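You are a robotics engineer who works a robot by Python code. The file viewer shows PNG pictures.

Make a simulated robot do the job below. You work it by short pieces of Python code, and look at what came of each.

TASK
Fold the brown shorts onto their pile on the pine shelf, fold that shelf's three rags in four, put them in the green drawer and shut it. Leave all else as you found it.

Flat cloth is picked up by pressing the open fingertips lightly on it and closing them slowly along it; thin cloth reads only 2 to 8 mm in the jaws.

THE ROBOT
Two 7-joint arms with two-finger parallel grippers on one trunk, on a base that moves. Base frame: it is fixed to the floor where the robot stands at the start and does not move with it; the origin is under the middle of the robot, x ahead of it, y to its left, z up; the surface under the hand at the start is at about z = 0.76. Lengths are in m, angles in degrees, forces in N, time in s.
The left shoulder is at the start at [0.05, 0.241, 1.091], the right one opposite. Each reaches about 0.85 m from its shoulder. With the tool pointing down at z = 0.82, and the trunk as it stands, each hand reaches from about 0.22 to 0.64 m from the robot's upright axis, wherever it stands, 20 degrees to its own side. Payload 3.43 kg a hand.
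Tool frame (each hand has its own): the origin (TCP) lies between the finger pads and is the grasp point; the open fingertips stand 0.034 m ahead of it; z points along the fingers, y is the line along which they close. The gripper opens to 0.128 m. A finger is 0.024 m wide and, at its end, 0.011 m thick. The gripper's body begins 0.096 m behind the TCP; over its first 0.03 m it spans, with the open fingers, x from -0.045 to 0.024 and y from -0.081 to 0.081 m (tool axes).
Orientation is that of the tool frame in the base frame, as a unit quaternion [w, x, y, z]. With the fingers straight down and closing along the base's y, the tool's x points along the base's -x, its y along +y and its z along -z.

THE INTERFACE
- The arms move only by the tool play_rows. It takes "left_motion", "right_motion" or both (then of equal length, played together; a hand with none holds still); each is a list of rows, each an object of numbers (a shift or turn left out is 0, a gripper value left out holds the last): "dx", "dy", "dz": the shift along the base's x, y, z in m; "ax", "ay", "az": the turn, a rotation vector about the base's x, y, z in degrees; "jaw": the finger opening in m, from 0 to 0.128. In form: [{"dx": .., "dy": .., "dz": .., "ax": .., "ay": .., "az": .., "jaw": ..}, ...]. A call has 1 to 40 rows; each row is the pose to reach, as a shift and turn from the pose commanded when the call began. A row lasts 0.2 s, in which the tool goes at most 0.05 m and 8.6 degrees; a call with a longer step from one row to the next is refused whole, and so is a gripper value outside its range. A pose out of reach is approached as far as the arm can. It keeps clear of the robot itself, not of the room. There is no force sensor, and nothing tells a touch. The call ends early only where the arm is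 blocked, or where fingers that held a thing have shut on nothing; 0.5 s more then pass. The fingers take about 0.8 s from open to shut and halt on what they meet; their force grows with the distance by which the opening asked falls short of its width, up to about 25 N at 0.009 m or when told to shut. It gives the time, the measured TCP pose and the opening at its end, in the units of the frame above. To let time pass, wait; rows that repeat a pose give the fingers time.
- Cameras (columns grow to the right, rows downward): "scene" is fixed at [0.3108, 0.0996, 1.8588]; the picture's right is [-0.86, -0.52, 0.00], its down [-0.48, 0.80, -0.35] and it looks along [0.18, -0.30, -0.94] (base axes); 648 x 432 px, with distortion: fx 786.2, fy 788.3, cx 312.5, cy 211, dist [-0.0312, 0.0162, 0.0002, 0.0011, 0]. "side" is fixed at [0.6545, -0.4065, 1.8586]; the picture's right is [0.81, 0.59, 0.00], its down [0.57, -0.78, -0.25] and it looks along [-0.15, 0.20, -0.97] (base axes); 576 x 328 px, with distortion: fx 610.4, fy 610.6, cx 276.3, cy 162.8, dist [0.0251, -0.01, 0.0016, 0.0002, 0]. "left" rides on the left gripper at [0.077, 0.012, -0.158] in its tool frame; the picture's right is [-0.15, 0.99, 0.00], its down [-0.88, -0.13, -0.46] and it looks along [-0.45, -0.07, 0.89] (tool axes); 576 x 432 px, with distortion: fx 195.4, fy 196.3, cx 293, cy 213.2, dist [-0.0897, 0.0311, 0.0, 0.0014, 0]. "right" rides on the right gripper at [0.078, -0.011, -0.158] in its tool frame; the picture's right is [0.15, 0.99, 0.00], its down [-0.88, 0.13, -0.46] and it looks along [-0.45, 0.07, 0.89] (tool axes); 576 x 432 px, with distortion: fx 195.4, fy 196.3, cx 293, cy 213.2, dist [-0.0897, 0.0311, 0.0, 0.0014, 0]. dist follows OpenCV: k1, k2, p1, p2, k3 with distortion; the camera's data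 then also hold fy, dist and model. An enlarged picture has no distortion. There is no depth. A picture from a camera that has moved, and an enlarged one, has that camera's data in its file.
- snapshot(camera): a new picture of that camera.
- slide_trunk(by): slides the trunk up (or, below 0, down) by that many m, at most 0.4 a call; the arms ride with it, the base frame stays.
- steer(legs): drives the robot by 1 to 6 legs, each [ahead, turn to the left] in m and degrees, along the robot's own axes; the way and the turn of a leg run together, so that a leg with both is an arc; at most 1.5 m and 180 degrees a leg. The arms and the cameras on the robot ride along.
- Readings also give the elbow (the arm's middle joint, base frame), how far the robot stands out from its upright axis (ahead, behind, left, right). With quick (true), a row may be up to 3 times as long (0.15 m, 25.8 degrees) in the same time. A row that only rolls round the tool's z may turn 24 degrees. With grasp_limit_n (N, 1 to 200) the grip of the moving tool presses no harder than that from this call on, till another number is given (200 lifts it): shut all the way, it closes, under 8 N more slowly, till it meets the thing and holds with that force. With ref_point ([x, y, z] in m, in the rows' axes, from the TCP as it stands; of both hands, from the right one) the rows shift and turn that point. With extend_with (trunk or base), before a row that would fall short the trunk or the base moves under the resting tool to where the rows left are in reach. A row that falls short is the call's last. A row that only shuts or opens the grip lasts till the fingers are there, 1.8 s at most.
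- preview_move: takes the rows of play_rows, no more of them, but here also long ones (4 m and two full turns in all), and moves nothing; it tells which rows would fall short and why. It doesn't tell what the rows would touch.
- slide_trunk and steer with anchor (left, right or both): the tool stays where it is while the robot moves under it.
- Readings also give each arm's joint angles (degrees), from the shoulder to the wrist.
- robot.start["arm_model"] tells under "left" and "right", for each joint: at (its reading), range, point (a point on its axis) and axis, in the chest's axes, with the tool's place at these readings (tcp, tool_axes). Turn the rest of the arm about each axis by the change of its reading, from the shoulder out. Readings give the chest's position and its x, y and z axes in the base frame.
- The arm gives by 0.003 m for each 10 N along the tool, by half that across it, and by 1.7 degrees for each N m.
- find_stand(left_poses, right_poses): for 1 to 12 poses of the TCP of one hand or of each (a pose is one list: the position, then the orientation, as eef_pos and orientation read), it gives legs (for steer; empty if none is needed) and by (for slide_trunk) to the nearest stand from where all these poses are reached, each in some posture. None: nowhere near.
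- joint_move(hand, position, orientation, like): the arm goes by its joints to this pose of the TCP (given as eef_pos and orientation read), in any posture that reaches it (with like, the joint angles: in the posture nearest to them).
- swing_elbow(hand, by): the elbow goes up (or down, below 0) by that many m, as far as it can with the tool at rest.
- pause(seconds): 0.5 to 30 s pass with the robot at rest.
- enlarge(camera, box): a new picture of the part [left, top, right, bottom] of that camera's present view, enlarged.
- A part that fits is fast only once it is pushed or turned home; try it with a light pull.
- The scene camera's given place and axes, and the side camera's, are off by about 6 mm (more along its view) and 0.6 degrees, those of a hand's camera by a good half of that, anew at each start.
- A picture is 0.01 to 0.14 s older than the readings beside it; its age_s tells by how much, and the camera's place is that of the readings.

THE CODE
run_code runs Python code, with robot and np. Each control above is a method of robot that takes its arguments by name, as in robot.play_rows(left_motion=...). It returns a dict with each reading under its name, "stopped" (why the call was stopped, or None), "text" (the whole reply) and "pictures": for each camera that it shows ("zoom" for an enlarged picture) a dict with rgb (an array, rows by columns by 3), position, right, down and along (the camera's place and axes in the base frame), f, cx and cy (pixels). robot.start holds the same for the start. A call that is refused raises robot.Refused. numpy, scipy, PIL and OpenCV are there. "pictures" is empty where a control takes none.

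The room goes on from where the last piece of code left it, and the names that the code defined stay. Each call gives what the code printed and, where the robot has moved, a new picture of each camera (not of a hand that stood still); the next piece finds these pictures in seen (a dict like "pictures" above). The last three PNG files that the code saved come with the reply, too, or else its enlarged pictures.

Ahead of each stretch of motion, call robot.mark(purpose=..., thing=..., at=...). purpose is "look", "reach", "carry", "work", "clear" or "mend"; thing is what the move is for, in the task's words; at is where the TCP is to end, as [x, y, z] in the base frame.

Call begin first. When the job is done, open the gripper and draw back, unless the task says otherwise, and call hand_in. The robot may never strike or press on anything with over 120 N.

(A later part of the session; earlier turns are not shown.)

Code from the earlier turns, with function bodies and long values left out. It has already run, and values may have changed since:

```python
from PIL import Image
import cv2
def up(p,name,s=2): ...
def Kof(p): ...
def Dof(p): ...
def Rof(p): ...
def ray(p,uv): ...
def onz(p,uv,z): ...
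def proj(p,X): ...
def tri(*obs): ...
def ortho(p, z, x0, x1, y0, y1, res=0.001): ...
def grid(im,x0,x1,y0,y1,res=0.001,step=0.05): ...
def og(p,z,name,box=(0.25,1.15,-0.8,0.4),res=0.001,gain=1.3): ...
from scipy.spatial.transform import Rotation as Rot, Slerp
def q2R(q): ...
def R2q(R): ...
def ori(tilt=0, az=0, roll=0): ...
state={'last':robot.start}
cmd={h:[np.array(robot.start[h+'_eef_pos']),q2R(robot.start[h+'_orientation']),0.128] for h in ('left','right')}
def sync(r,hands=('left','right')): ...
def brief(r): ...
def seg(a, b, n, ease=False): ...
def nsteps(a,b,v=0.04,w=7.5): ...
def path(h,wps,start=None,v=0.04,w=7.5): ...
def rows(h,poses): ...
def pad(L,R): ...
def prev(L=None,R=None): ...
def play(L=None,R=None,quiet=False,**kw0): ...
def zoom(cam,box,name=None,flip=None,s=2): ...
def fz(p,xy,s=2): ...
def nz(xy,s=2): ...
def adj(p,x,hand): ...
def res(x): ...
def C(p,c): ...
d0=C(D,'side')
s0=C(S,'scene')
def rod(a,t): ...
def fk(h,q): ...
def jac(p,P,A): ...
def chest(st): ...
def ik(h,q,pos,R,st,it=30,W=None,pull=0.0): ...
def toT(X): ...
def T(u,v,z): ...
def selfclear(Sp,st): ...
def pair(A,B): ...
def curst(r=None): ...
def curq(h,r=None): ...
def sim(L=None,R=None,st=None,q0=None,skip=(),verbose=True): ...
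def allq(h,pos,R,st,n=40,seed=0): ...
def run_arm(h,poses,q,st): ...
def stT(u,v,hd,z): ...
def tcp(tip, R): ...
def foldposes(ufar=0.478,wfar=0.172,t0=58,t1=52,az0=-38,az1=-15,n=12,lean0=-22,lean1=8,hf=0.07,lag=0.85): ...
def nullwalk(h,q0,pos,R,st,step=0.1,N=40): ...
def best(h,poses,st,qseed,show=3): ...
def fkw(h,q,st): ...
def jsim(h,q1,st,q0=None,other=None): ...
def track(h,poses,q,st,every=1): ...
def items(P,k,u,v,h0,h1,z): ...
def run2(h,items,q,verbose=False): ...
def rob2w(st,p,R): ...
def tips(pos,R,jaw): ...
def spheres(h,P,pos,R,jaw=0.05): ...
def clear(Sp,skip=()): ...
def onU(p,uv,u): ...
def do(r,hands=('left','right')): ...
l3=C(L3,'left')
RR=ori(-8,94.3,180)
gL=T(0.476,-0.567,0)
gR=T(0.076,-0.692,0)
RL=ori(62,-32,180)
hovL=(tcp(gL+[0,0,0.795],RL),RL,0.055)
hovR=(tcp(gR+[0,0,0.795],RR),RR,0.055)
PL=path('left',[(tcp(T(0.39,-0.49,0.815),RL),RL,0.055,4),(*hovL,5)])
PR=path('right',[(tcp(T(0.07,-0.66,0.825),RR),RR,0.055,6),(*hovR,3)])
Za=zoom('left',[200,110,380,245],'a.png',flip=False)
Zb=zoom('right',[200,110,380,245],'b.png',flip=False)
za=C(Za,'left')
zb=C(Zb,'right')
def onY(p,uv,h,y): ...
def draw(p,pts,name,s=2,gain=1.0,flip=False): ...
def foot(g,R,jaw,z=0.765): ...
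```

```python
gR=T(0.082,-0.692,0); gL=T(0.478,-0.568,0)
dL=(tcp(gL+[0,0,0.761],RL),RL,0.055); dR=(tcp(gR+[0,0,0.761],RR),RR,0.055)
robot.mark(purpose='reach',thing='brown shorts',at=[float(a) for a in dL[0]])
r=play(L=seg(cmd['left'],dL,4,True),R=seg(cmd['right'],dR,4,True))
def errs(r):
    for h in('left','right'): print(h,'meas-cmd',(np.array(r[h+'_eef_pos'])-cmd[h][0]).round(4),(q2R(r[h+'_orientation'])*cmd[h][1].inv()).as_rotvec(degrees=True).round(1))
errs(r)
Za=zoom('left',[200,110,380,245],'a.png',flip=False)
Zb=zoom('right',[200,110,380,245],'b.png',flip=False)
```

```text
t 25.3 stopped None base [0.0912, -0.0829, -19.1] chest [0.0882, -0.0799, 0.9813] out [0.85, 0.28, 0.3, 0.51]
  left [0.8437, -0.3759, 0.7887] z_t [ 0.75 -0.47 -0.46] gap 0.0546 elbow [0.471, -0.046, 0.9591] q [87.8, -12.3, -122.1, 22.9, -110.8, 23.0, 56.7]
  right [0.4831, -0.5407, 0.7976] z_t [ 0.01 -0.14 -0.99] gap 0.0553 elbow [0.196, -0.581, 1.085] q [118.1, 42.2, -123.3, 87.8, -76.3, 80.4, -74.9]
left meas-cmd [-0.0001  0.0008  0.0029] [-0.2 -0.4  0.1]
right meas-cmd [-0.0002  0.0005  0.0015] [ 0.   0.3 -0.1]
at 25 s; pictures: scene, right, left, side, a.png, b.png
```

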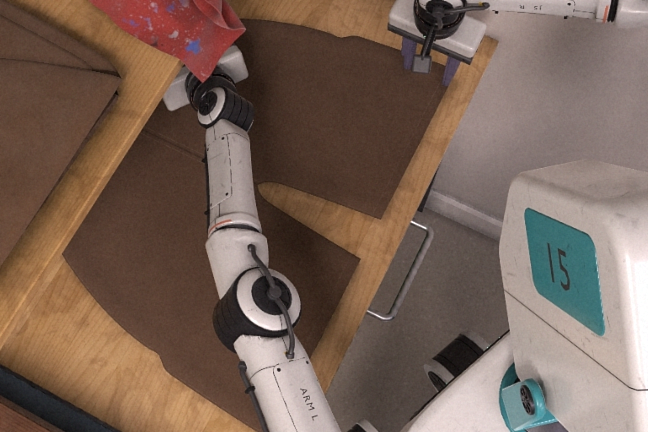

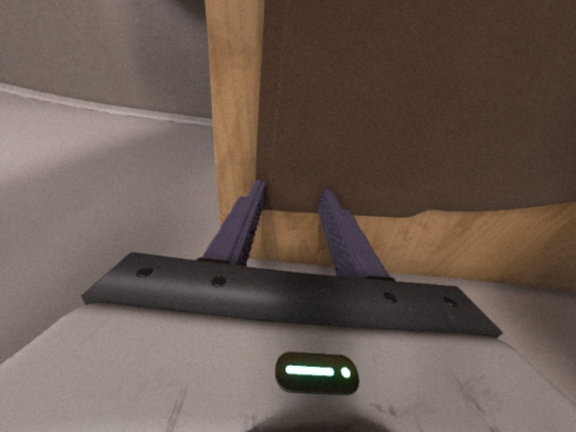

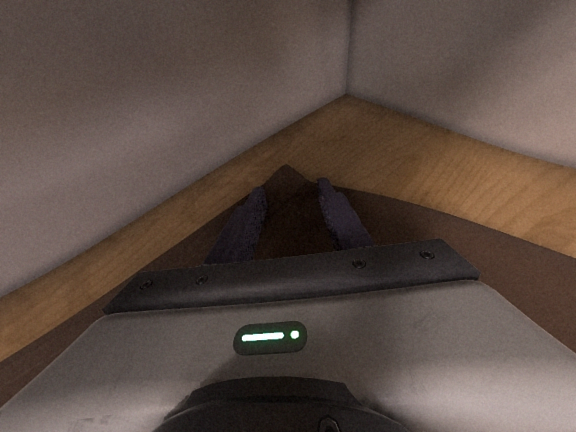

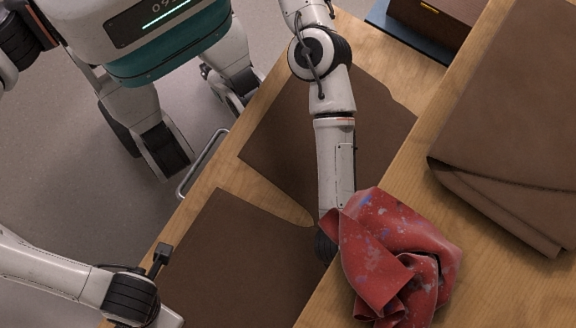

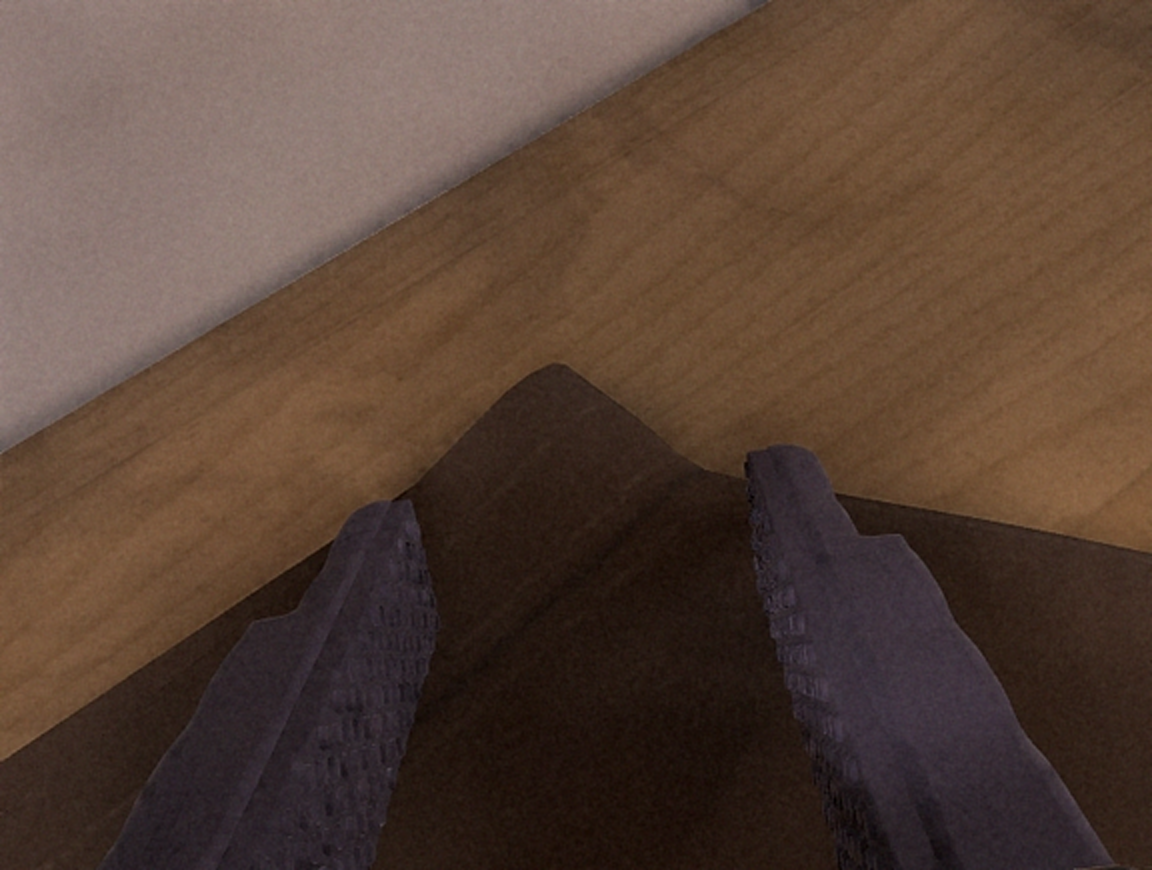

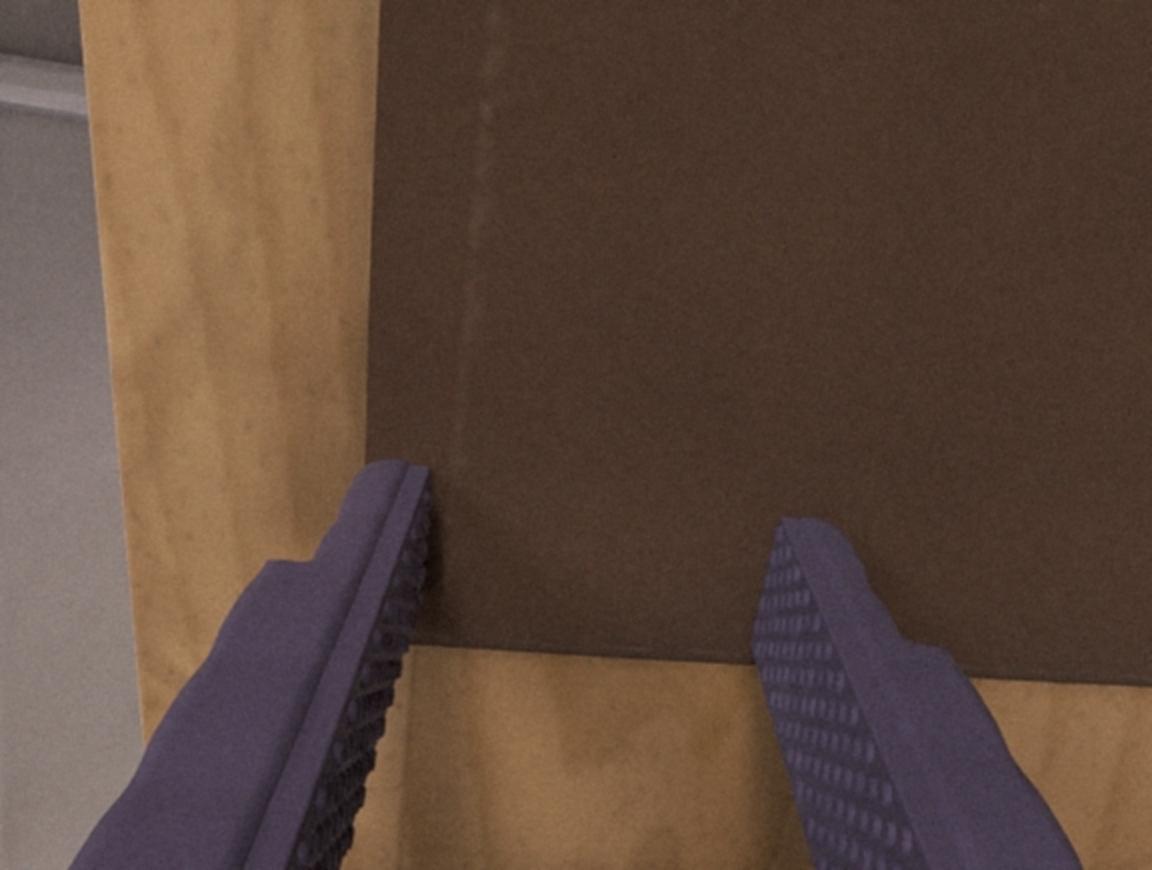

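```python
def closing(h,n=8,to=0.0,hold=2,dz=0.0):
    p,R,j=cmd[h]; return [(p+np.array([0,0,dz*min(1,(i+1)/2)]),R,j+(to-j)*min(1,(i+1)/n)) for i in range(n+hold)]
robot.mark(purpose='reach',thing='brown shorts',at=[float(a) for a in dL[0]])
r=play(L=closing('left'),R=closing('right',dz=-0.0005)); errs(r)
Za=zoom('left',[200,110,380,245],'a.png',flip=False)
Zb=zoom('right',[200,110,380,245],'b.png',flip=False)
```

```text
t 30.8 stopped None base [0.0912, -0.0829, -19.1] chest [0.0884, -0.0798, 0.9811] out [0.85, 0.28, 0.3, 0.51]
  left [0.8442, -0.3762, 0.7888] z_t [ 0.75 -0.47 -0.46] gap 0.0024 elbow [0.4701, -0.047, 0.958] q [87.7, -12.5, -122.0, 22.3, -110.3, 22.9, 56.0]
  right [0.4845, -0.5401, 0.7981] z_t [ 0.01 -0.14 -0.99] gap 0.0084 elbow [0.196, -0.582, 1.085] q [118.2, 42.3, -123.1, 88.1, -76.7, 80.2, -74.7]
left meas-cmd [0.0004 0.0005 0.003 ] [-0.2 -0.4  0.1]
right meas-cmd [0.0012 0.0011 0.0025] [-0.2 -0.1  0.1]
at 31 s; pictures: scene, right, left, side, a.png, b.png
```

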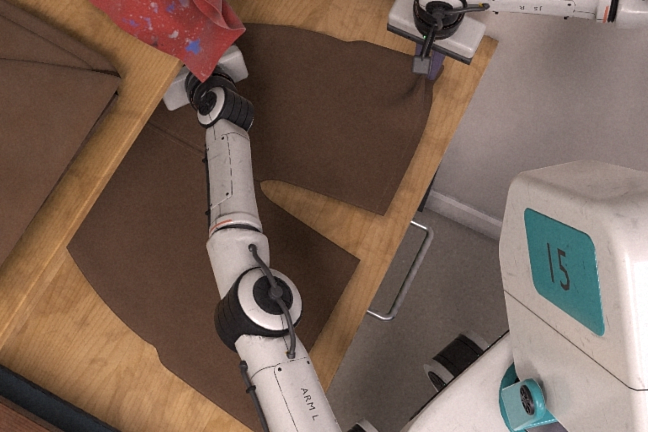

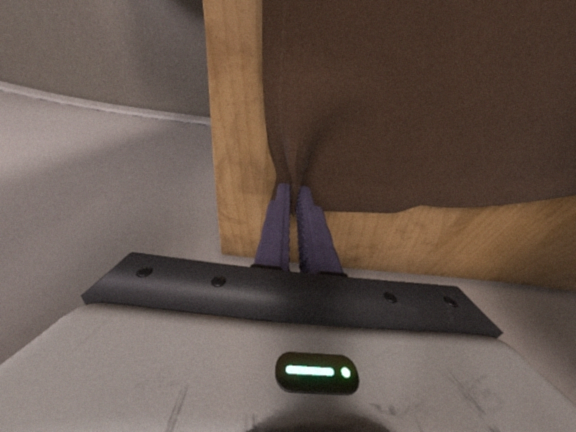

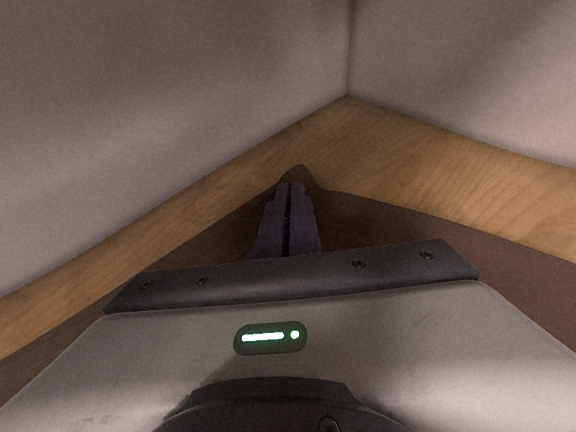

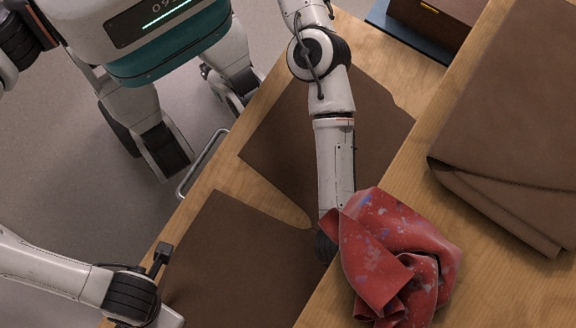

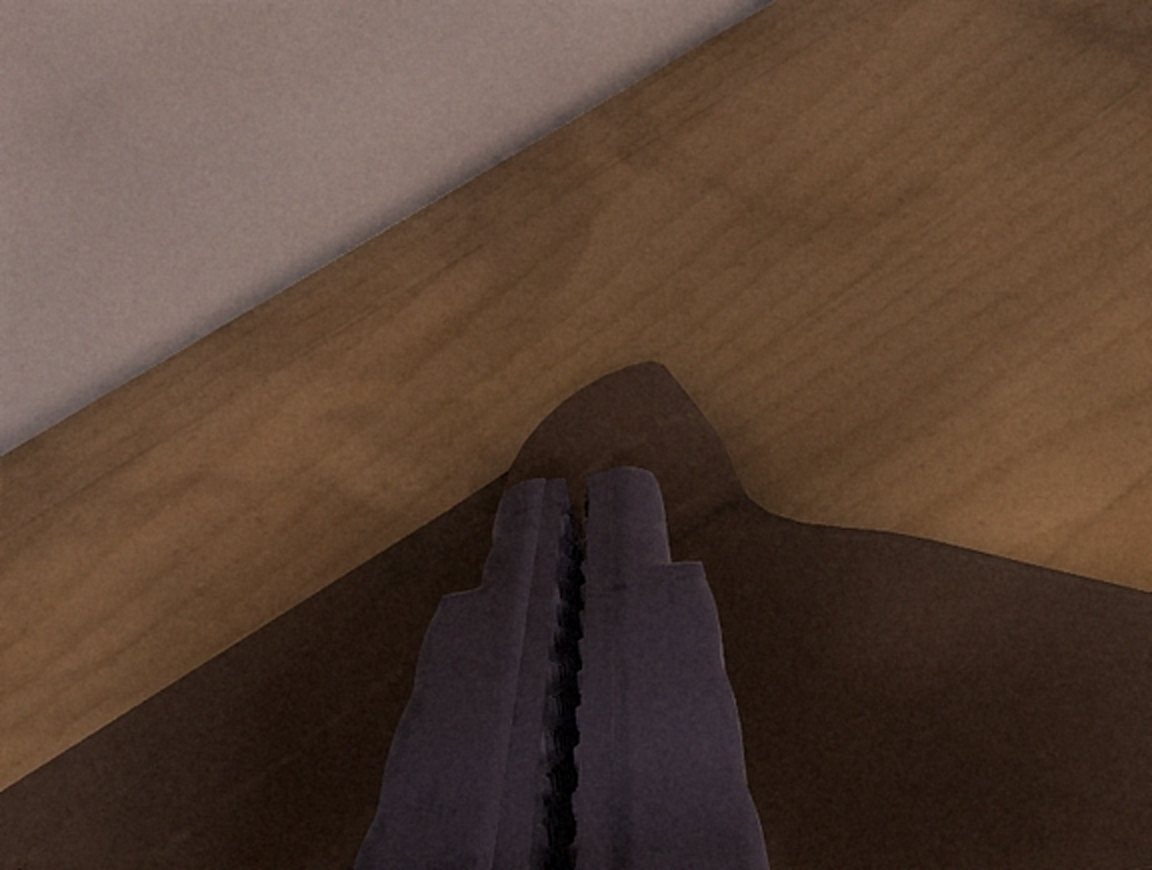

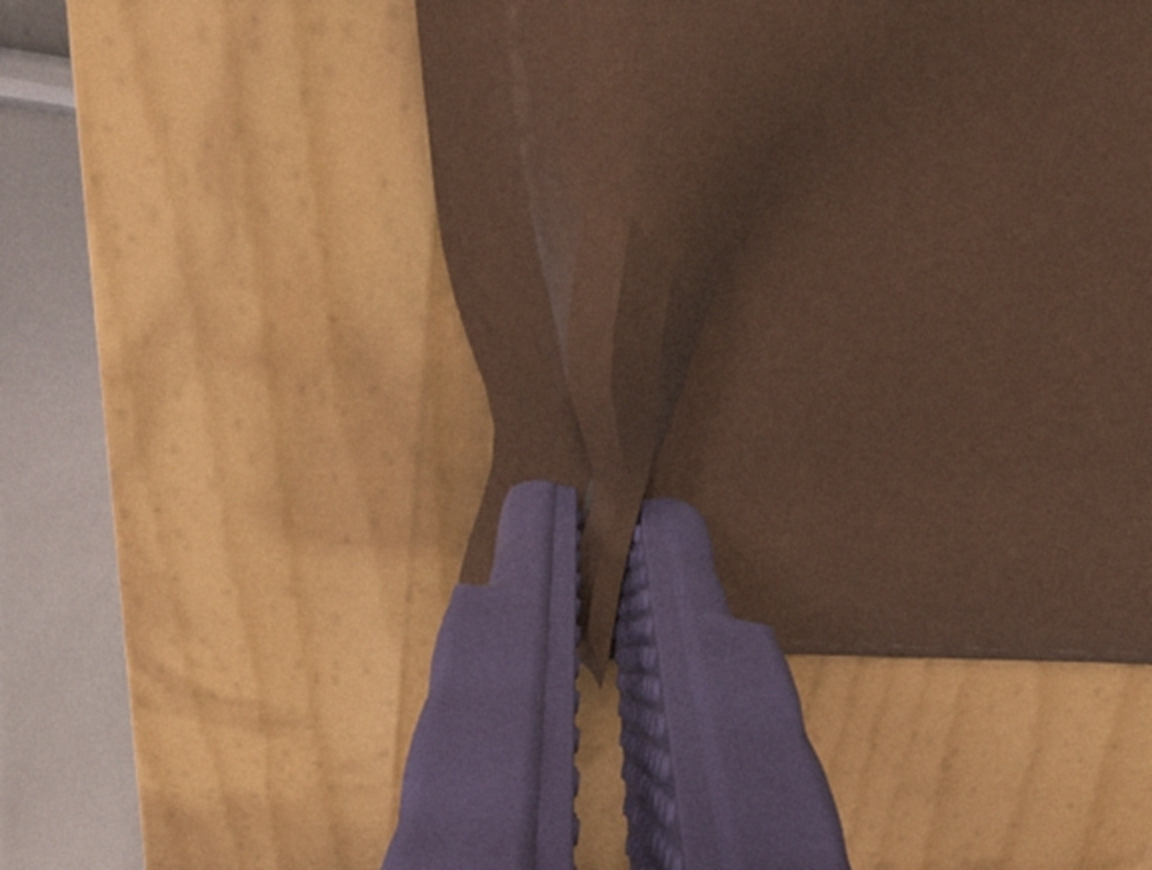

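```python
S4=seen['scene'];D4=seen['side']
print('crotch',toT(onz(s0,(261,183),0.765)),'edge',toT(onz(s0,(66,247),0.765)),toT(onz(s0,(63,254),0.765)),'Lin',toT(onz(s0,(360,259),0.765)))
def fold1(s,lag=0.85):
    sl=min(1,s/lag); a=np.pi*sl
    R=ori(62+(57-62)*sl+8*np.sin(a),-32+(-20+32)*sl,180)
    v0,v1=-0.568,-0.238
    l=(tcp(T(0.478+0.002*sl-0.012*np.sin(a),(v0+v1)/2-(v1-v0)/2*np.cos(a),0.763+0.012*sl+0.06*np.sin(a)),R),R,0.0)
    a=np.pi*s; R=ori(-8+18*s,94.3,180); v0,v1=-0.692,-0.104
    r_=(tcp(T(0.082+0.045*np.sin(a),(v0+v1)/2-(v1-v0)/2*np.cos(a),0.763+0.012*s+0.185*np.sin(a)),R),R,0.0)
    return l,r_
N=28
F=[fold1(i/N) for i in range(N+1)]
tipof=lambda P:P[0]+P[1].apply([0,0,0.034])
print([round(float(np.linalg.norm(tipof(l)-tipof(r_))),3) for l,r_ in F])
stc=curst(); K=13
for h,i in (('left',0),('right',1)):
    it_=[(f[i],stc) for f in F[:K+1]]+[(F[K][i],(stc[0],stc[1],hd,stc[3])) for hd in (-12,-6,0)]+[(f[i],(stc[0],stc[1],0,stc[3])) for f in F[K+1:]]
    o=run2(h,it_,curq(h)); print(h,o[:2],np.degrees(o[3]).round()); globals()['sp_'+h]=o[2]
print([round(pair(a,b),2) for a,b in zip(sp_left,sp_right)])
robot.mark(purpose='work',thing='brown shorts',at=[float(a) for a in F[-1][0][0]])
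r=play(L=[f[0] for f in F[1:6]],R=[f[1] for f in F[1:6]])
Za=zoom('left',[170,100,410,280],'a.png',flip=False)
```

```text
crotch [ 0.2249 -0.4018  0.765 ] edge [ 0.4319 -0.1853  0.765 ] [ 0.43   -0.1743  0.765 ] Lin [ 0.0417 -0.3617  0.765 ]
[0.415, 0.409, 0.402, 0.397, 0.391, 0.386, 0.381, 0.377, 0.374, 0.37, 0.368, 0.366, 0.364, 0.363, 0.362, 0.363, 0.364, 0.365, 0.368, 0.371, 0.375, 0.38, 0.386, 0.392, 0.399, 0.404, 0.409, 0.415, 0.42]
left (0.050731448144219454, ('shelf', 13)) [ 110.    7. -137.   71. -129.   21.   91.]
right (0.020280576410684203, ('wallR', 0)) [ 124.   -3. -112.   95.  -52.   57.  -11.]
[0.18, 0.18, 0.18, 0.18, 0.18, 0.18, 0.18, 0.18, 0.18, 0.18, 0.18, 0.17, 0.16, 0.15, 0.15, 0.15, 0.15, 0.14, 0.13, 0.11, 0.1, 0.1, 0.09, 0.09, 0.07, 0.05, 0.03, 0.01, -0.0, -0.0, 0.0, 0.01]
t 32.4 stopped None base [0.0912, -0.0829, -19.1] chest [0.0889, -0.0802, 0.9813] out [0.83, 0.28, 0.3, 0.48]
  left [0.8332, -0.3428, 0.8254] z_t [ 0.79 -0.45 -0.41] gap 0.0024 elbow [0.502, 0.013, 1.01] q [97.2, 0.3, -121.4, 50.9, -137.6, 31.6, 87.1]
  right [0.5038, -0.4958, 0.8989] z_t [ 0.   -0.08 -1.  ] gap 0.0038 elbow [0.212, -0.552, 1.124] q [124.5, 35.0, -117.1, 79.0, -66.3, 91.4, -76.5]
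at 33 s; pictures: scene, right, left, side, a.png
```

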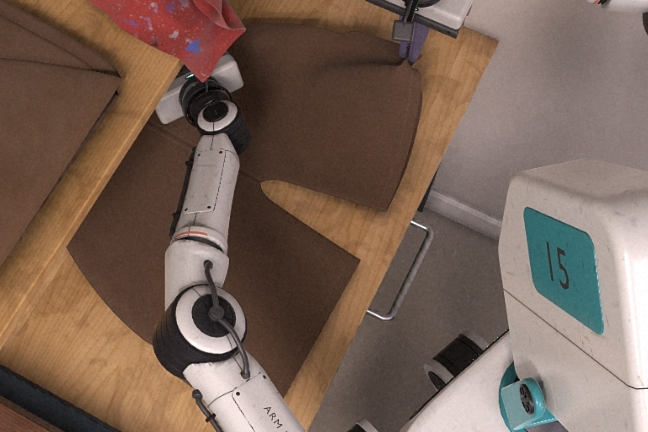

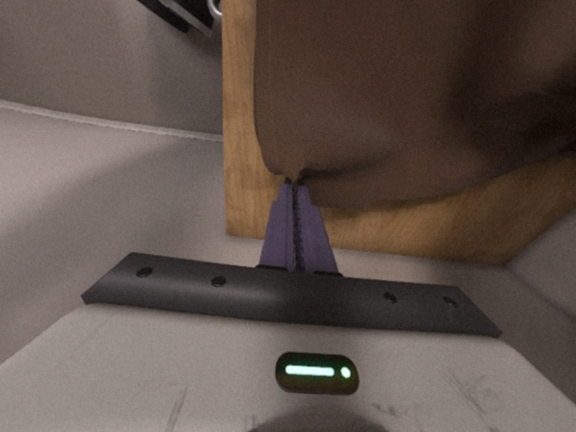

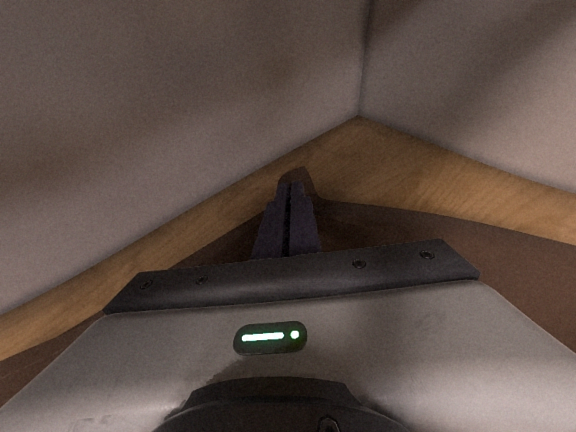

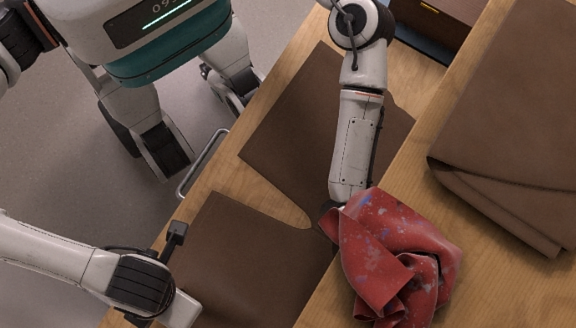

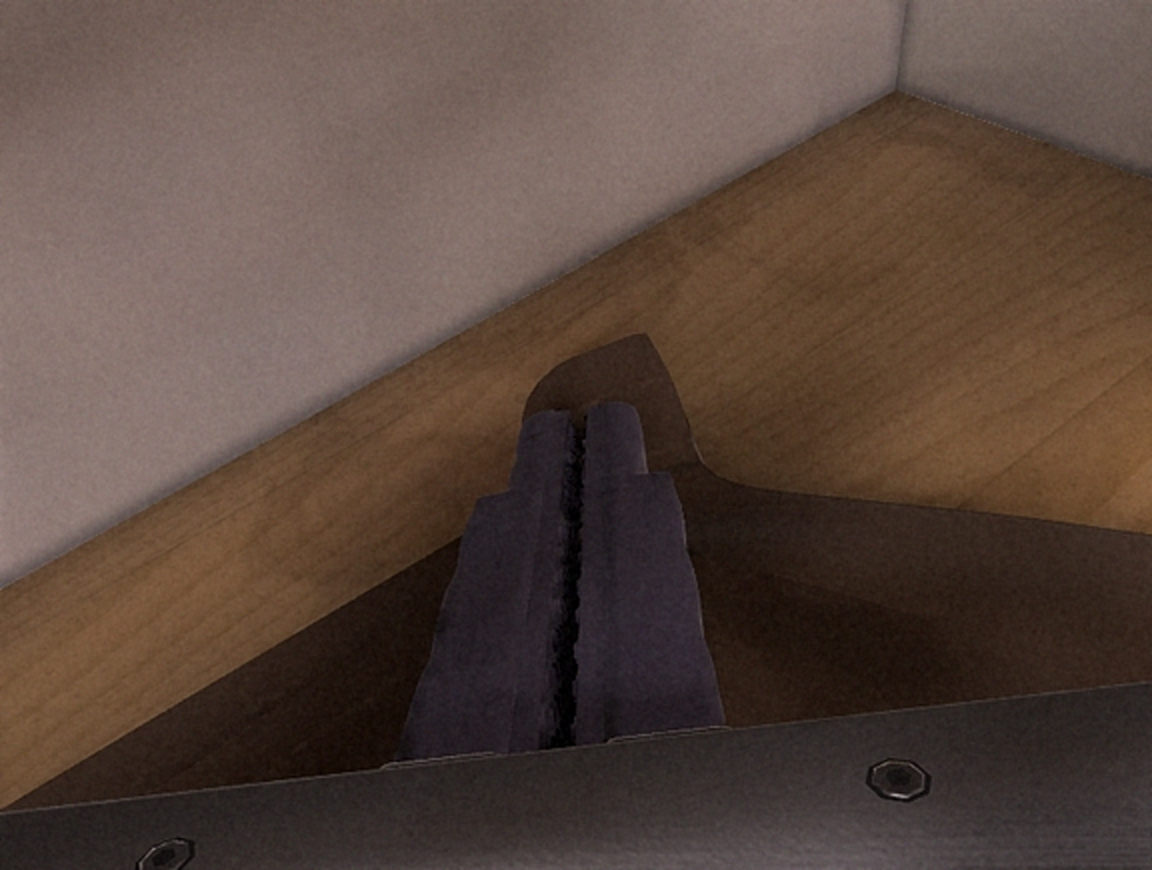

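```python
Zb=zoom('right',[220,120,380,240],'b.png',flip=False)
r=play(L=[f[0] for f in F[6:K+1]],R=[f[1] for f in F[6:K+1]])
```

```text
t 34.8 stopped None base [0.0912, -0.0829, -19.1] chest [0.0889, -0.0804, 0.9804] out [0.76, 0.28, 0.45, 0.36]
  left [0.8161, -0.1917, 0.8516] z_t [ 0.83 -0.4  -0.39] gap 0.0024 elbow [0.5171, 0.165, 1.05] q [106.5, 28.3, -120.9, 88.3, -152.8, 42.8, 97.8]
  right [0.5086, -0.2828, 0.9864] z_t [-0.    0.01 -1.  ] gap 0.0038 elbow [0.262, -0.45, 1.177] q [130.8, 12.8, -106.9, 72.8, -50.2, 96.2, -57.3]
at 35 s; pictures: scene, right, left, side, b.png
```

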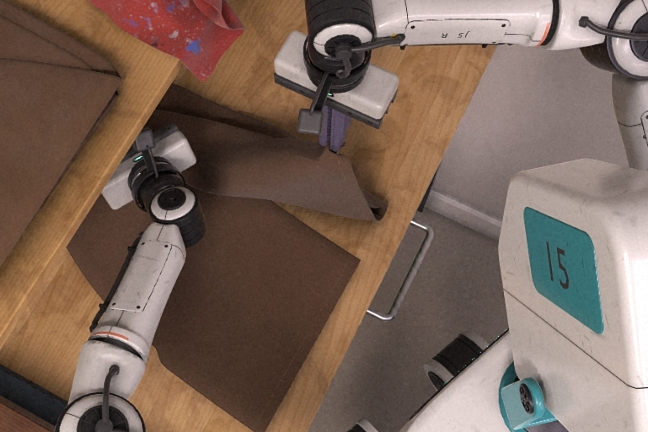

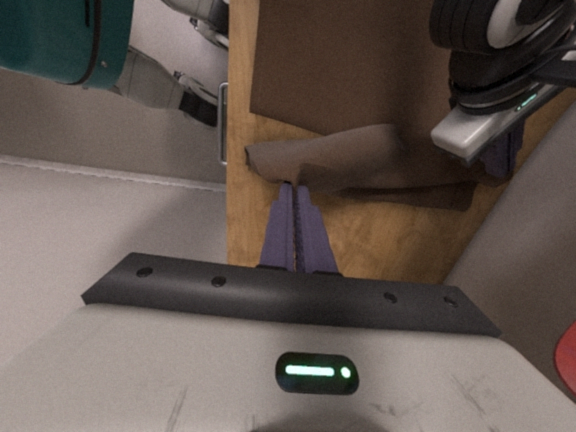

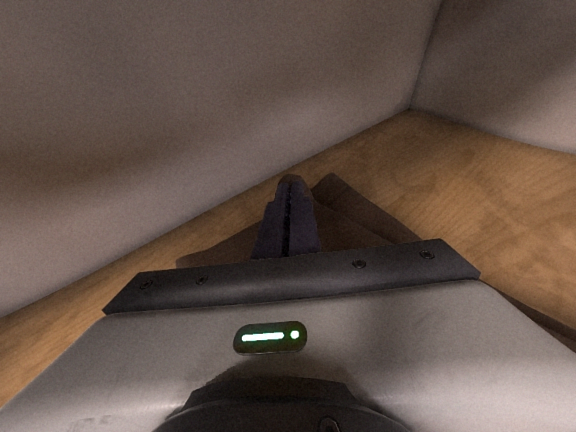

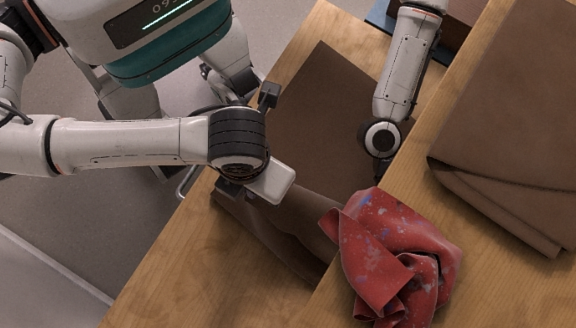

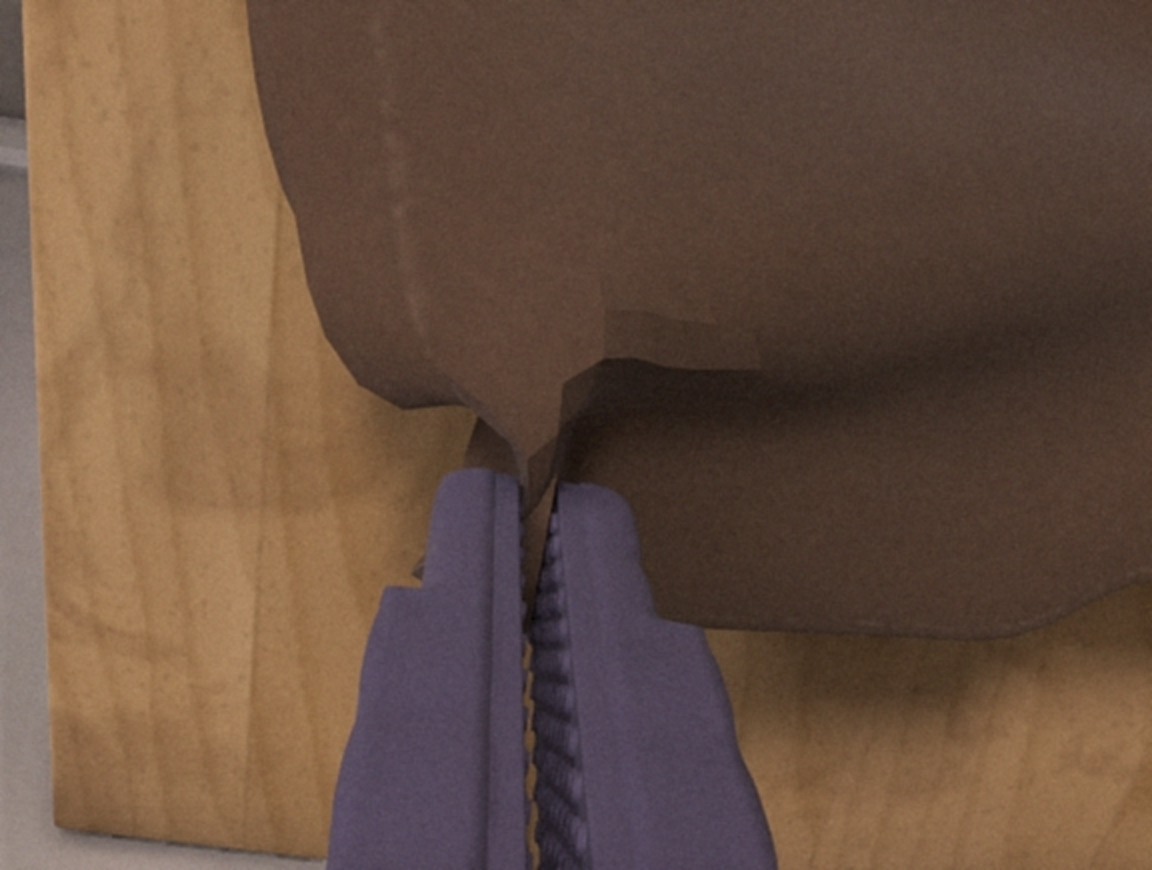

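```python
stc=curst()
for h,i in (('left',0),('right',1)):
    it_=[(F[K][i],(stc[0],stc[1],hd,stc[3])) for hd in (-19,-12,-6,0,3)]
    o=run2(h,it_,curq(h)); print(h,o[:2],np.degrees(o[3]).round())
robot.mark(purpose='work',thing='brown shorts',at=[float(a) for a in F[-1][0][0]])
r=robot.steer(legs=[[0,21]],anchor='both'); state['last']=r; brief(r); errs(r); print(r['text'][-300:])
```

```text
left (0.05094534238880907, ('shelf', 0)) [ 100.   -8. -119.   55. -137.   26.   84.]
right (0.035282950554804154, ('red', 0)) [ 142.   43. -114.   97.  -52.   99.  -42.]
t 38.8 stopped None base [0.092, -0.0794, 1.5] chest [0.089, -0.0802, 0.9811] out [0.76, 0.28, 0.3, 0.5]
  left [0.8158, -0.1924, 0.8506] z_t [ 0.83 -0.4  -0.39] gap 0.0024 elbow [0.437, 0.125, 1.028] q [100.5, -5.1, -118.6, 57.7, -139.7, 27.3, 85.7]
  right [0.5089, -0.2834, 0.9869] z_t [ 0.    0.01 -1.  ] gap 0.0038 elbow [0.312, -0.505, 1.166] q [140.8, 41.0, -113.7, 96.0, -52.2, 98.2, -42.8]
left meas-cmd [-0.0002 -0.0008 -0.0007] [-0.1 -0.  -0.1]
right meas-cmd [ 0.0002 -0.001   0.0004] [ 0.1 -0.1 -0.2]
6.0, -52.2, 98.2, -42.8]
right_elbow: [0.312, -0.505, 1.166]
trunk travel left (down, up): [-0.152, 0.249]
robot x, y, heading: [0.092, -0.0794, 1.5]
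stands out: [0.76, 0.28, 0.3, 0.5]
chest position: [0.089, -0.0802, 0.9811]
chest axes: [[0.9997, 0.026, 0.0], [-0.026, 0.9997, 0.0], [0.0, 0.0, 1.0]]
at 39 s; pictures: scene, side
```

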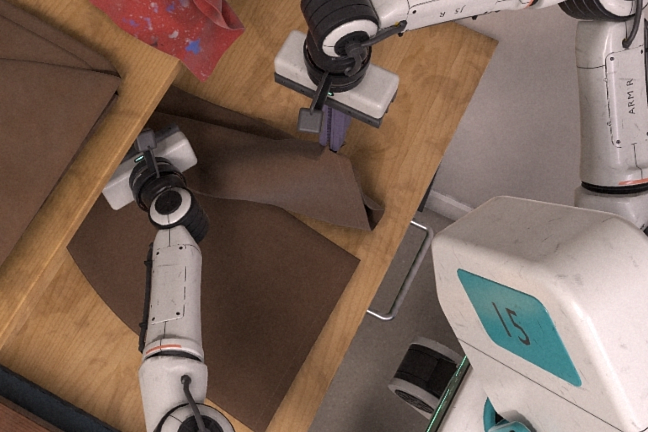

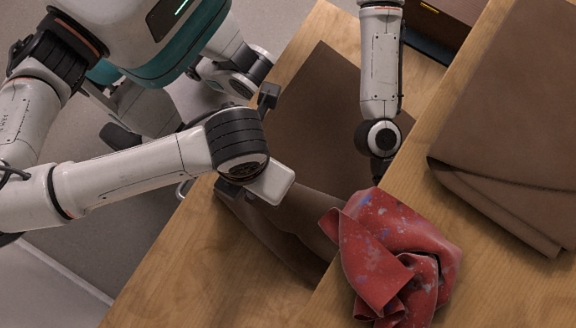

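```python
Za=zoom('left',[150,140,390,320],'a.png',flip=False); za=C(Za,'left')
L5=robot.snapshot(camera='left')['pictures']['left'];l5=C(L5,'left')
print('waistL',toT(onz(l5,(176,262),0.775)),'Lout',toT(onz(C(seen['side'],'side'),(322,40),0.765)))
stc=curst()
for h,i in (('left',0),('right',1)):
    o=run2(h,[(f[i],stc) for f in F[K:]],curq(h)); print(h,o[:2],np.degrees(o[3]).round()); globals()['sp_'+h]=o[2]
print([round(pair(a,b),3) for a,b in zip(sp_left,sp_right)])
```

```text
waistL [ 0.5255 -0.2205  0.775 ] Lout [ 0.0533 -0.0773  0.765 ]
left (0.05525469623917893, ('red', 0)) [ 105.    9. -127.   69. -127.   25.   79.]
right (0.03499999999999992, ('red', 1)) [ 125.   -2. -113.   96.  -52.   56.  -10.]
[0.148, 0.136, 0.125, 0.114, 0.104, 0.096, 0.089, 0.086, 0.081, 0.066, 0.045, 0.026, 0.013, 0.006, 0.006, 0.013]
at 39 s; pictures: a.png
```

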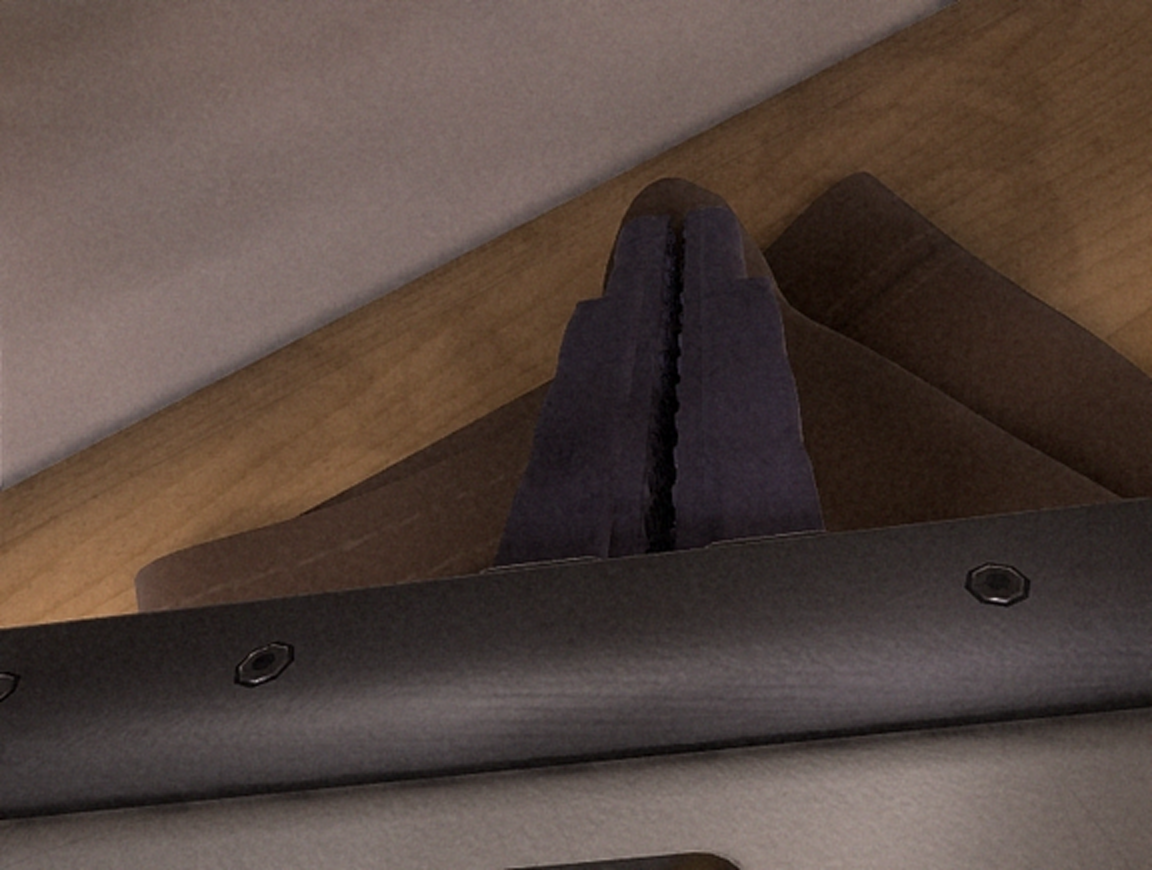

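```python
def ori2(tilt,az,spin):
    # camera on top, then turned about the fingers by spin
    R=ori(tilt,az,180); return R*Rot.from_euler('z',spin,degrees=True)
def smooth(h,wps,n,start=None):
    # cubic spline through tip waypoints (tip,R,jaw), n rows
    from scipy.interpolate import PchipInterpolator as PI
    from scipy.spatial.transform import RotationSpline
    c=start or cmd[h]; pts=[np.array(c[0])]+[np.array(w[0]) for w in wps]; Rs=[c[1]]+[w[1] for w in wps]; js=[c[2]]+[w[2] for w in wps]
    d=[max(np.linalg.norm(pts[i+1]-pts[i])/0.04,np.degrees((Rs[i+1]*Rs[i].inv()).magnitude())/7,0.5) for i in range(len(wps))]
    t=np.r_[0,np.cumsum(d)]; n=n or int(np.ceil(t[-1]*1.12))
    f=PI(t,np.array(pts)); g=Slerp(t,Rot.concatenate(Rs)); 
    while True:
        ts=np.linspace(0,t[-1],n+1)[1:]; ts[-1]=t[-1]
        out=[(f(x),g(x),float(np.interp(x,t,js))) for x in ts]
        pr=[c]+out
        if all(np.linalg.norm(pr[i+1][0]-pr[i][0])<0.049 and np.degrees((pr[i+1][1]*pr[i][1].inv()).magnitude())<8.5 for i in range(n)): return out
        n+=1
def W(u,v,z,R,j=0.0): return (T(u,v,z)-R.apply([0,0,0.034]),R,j)
print(toT(tipof(cmd['left'])),toT(tipof(cmd['right'])))
PL=smooth('left',[W(0.472,-0.30,0.828,ori2(64,-18,-25)),W(0.482,-0.243,0.79,ori2(54,-12,-48))],11)
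RRv=lambda lean: ori(lean,94.3,180)
PR=smooth('right',[W(0.128,-0.33,0.955,RRv(4)),W(0.118,-0.215,0.905,RRv(10))],len(PL))
print([round(float(np.linalg.norm(tipof(l)-tipof(r_))),3) for l,r_ in zip(PL,PR)], PL[-1][1].apply([1,0,0]))
q_,w=sim(L=PL,R=PR)
```

```text
[ 0.4672 -0.3791  0.8381] [ 0.1267 -0.4309  0.9525]
[0.362, 0.363, 0.363, 0.365, 0.366, 0.368, 0.37, 0.372, 0.375, 0.379, 0.383] [0.5392 0.6451 0.5413]
{'l.box': (0.034, 10), 'r.red': (0.034, 3)} n 11
  q {'left': array([  94.,    9., -104.,   65., -129.,   45.,  113.]), 'right': array([ 133.,   18., -108.,   95.,  -45.,   76.,  -25.])}
at 39 s; pictures: none, as the robot has not moved
```

```python
robot.mark(purpose='work',thing='brown shorts',at=[float(a) for a in PL[-1][0]])
r=play(L=PL,R=PR)
Za=zoom('left',[130,60,450,300],'a.png',flip=False)
Zb=zoom('right',[200,0,576,280],'b.png',flip=False)
```

```text
t 41.4 stopped None base [0.092, -0.0794, 1.5] chest [0.0889, -0.0804, 0.9812] out [0.77, 0.28, 0.34, 0.38]
  left [0.8214, -0.0629, 0.8089] z_t [ 0.79 -0.17 -0.59] gap 0.0024 elbow [0.44, 0.201, 0.996] q [93.6, 9.3, -103.2, 64.9, -129.4, 45.3, 112.9]
  right [0.4842, -0.0746, 0.9391] z_t [-0.01  0.18 -0.98] gap 0.0038 elbow [0.371, -0.393, 1.182] q [133.1, 18.3, -107.8, 95.2, -45.6, 76.2, -24.4]
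at 42 s; pictures: scene, right, left, side, a.png, b.png
```

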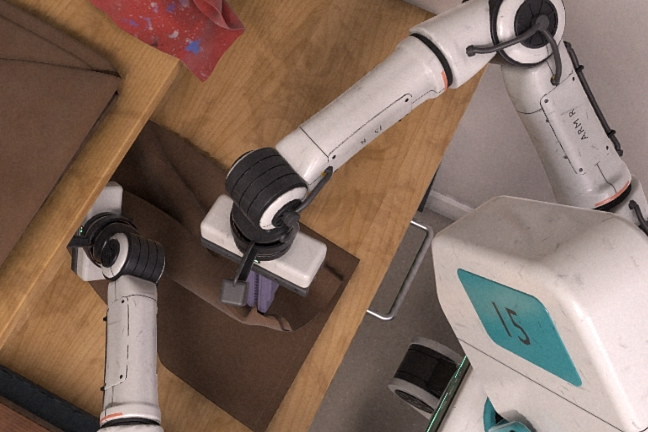

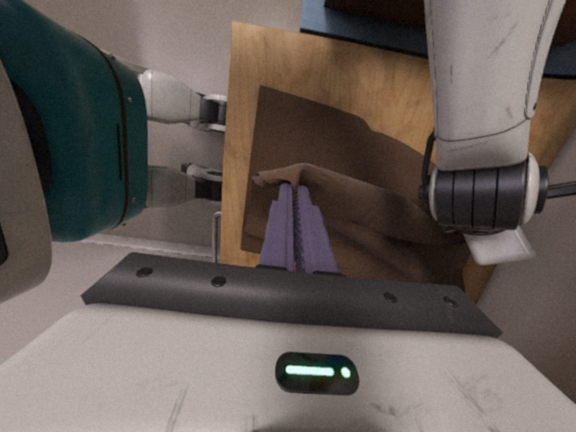

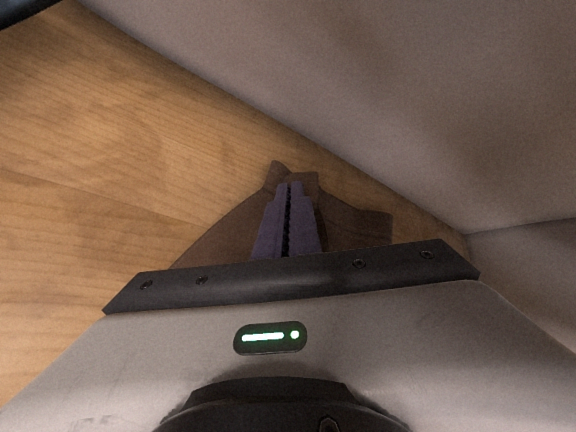

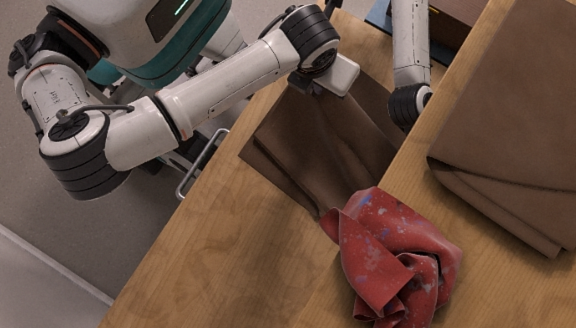

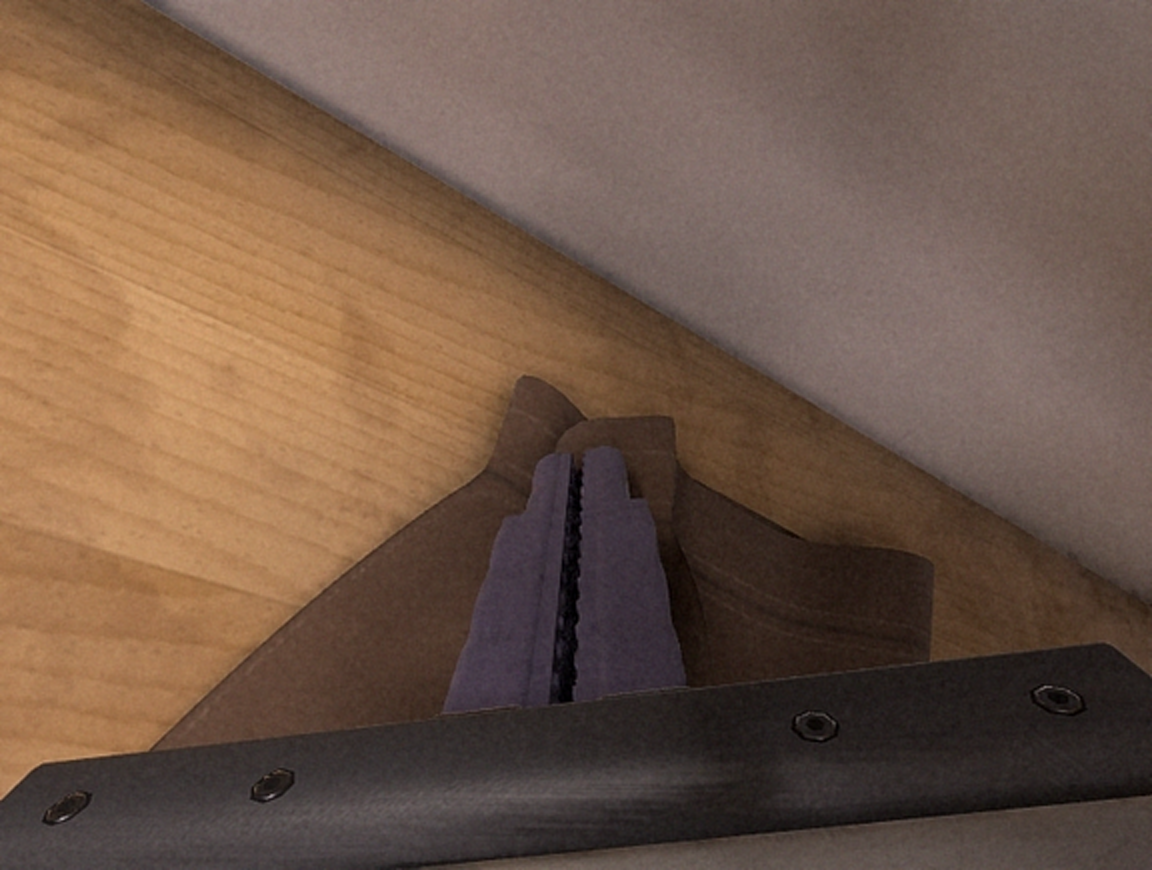

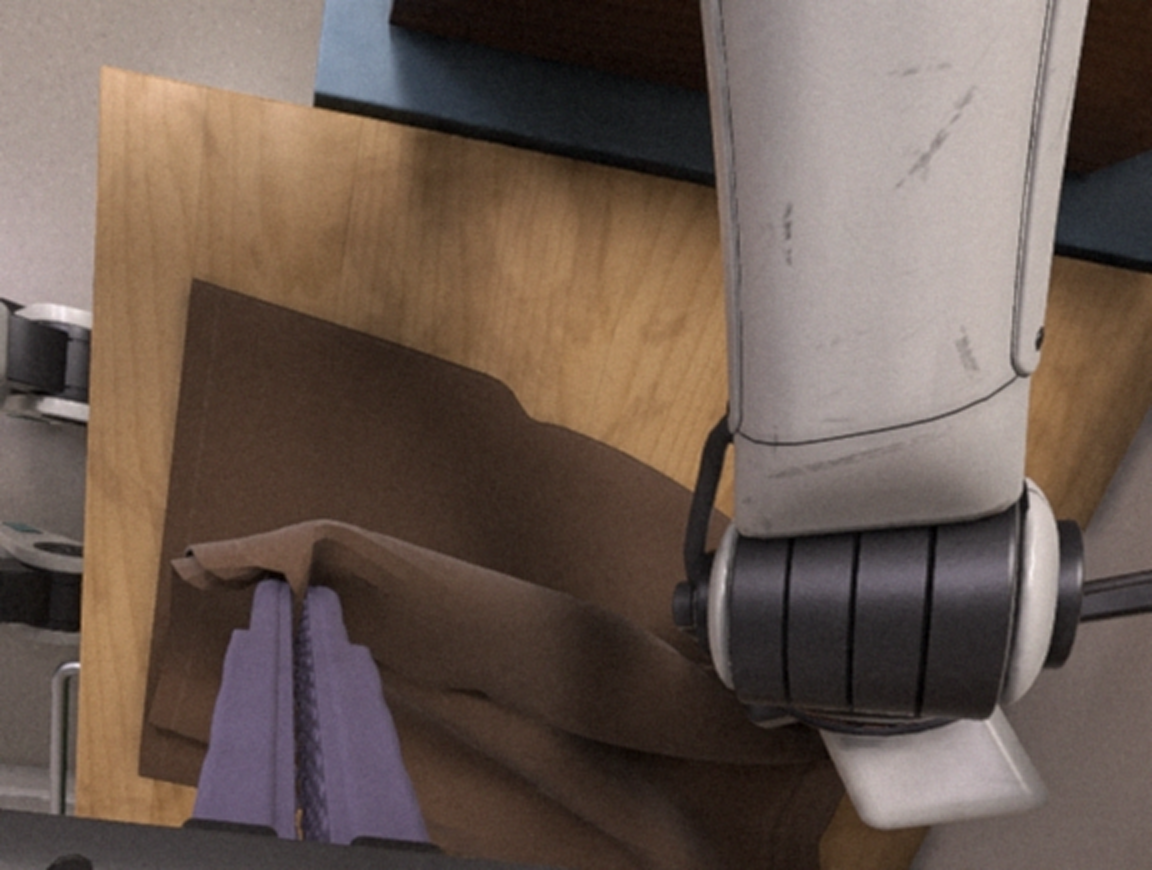

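```python
Zc=zoom('side',[220,30,440,240],'a.png'); 
Zd=zoom('scene',[60,110,380,400],'b.png')
print(toT(onz(d0,(255,137),0.775)),toT(onz(d0,(238,156),0.765)),toT(onz(d0,(318,220),0.77)),toT(onz(s0,(150,120),0.78)))
```

```text
[ 0.0508 -0.3159  0.775 ] [ 0.0419 -0.3614  0.765 ] [ 0.2305 -0.386   0.77  ] [ 0.4212 -0.412   0.78  ]
at 42 s; pictures: a.png, b.png
```

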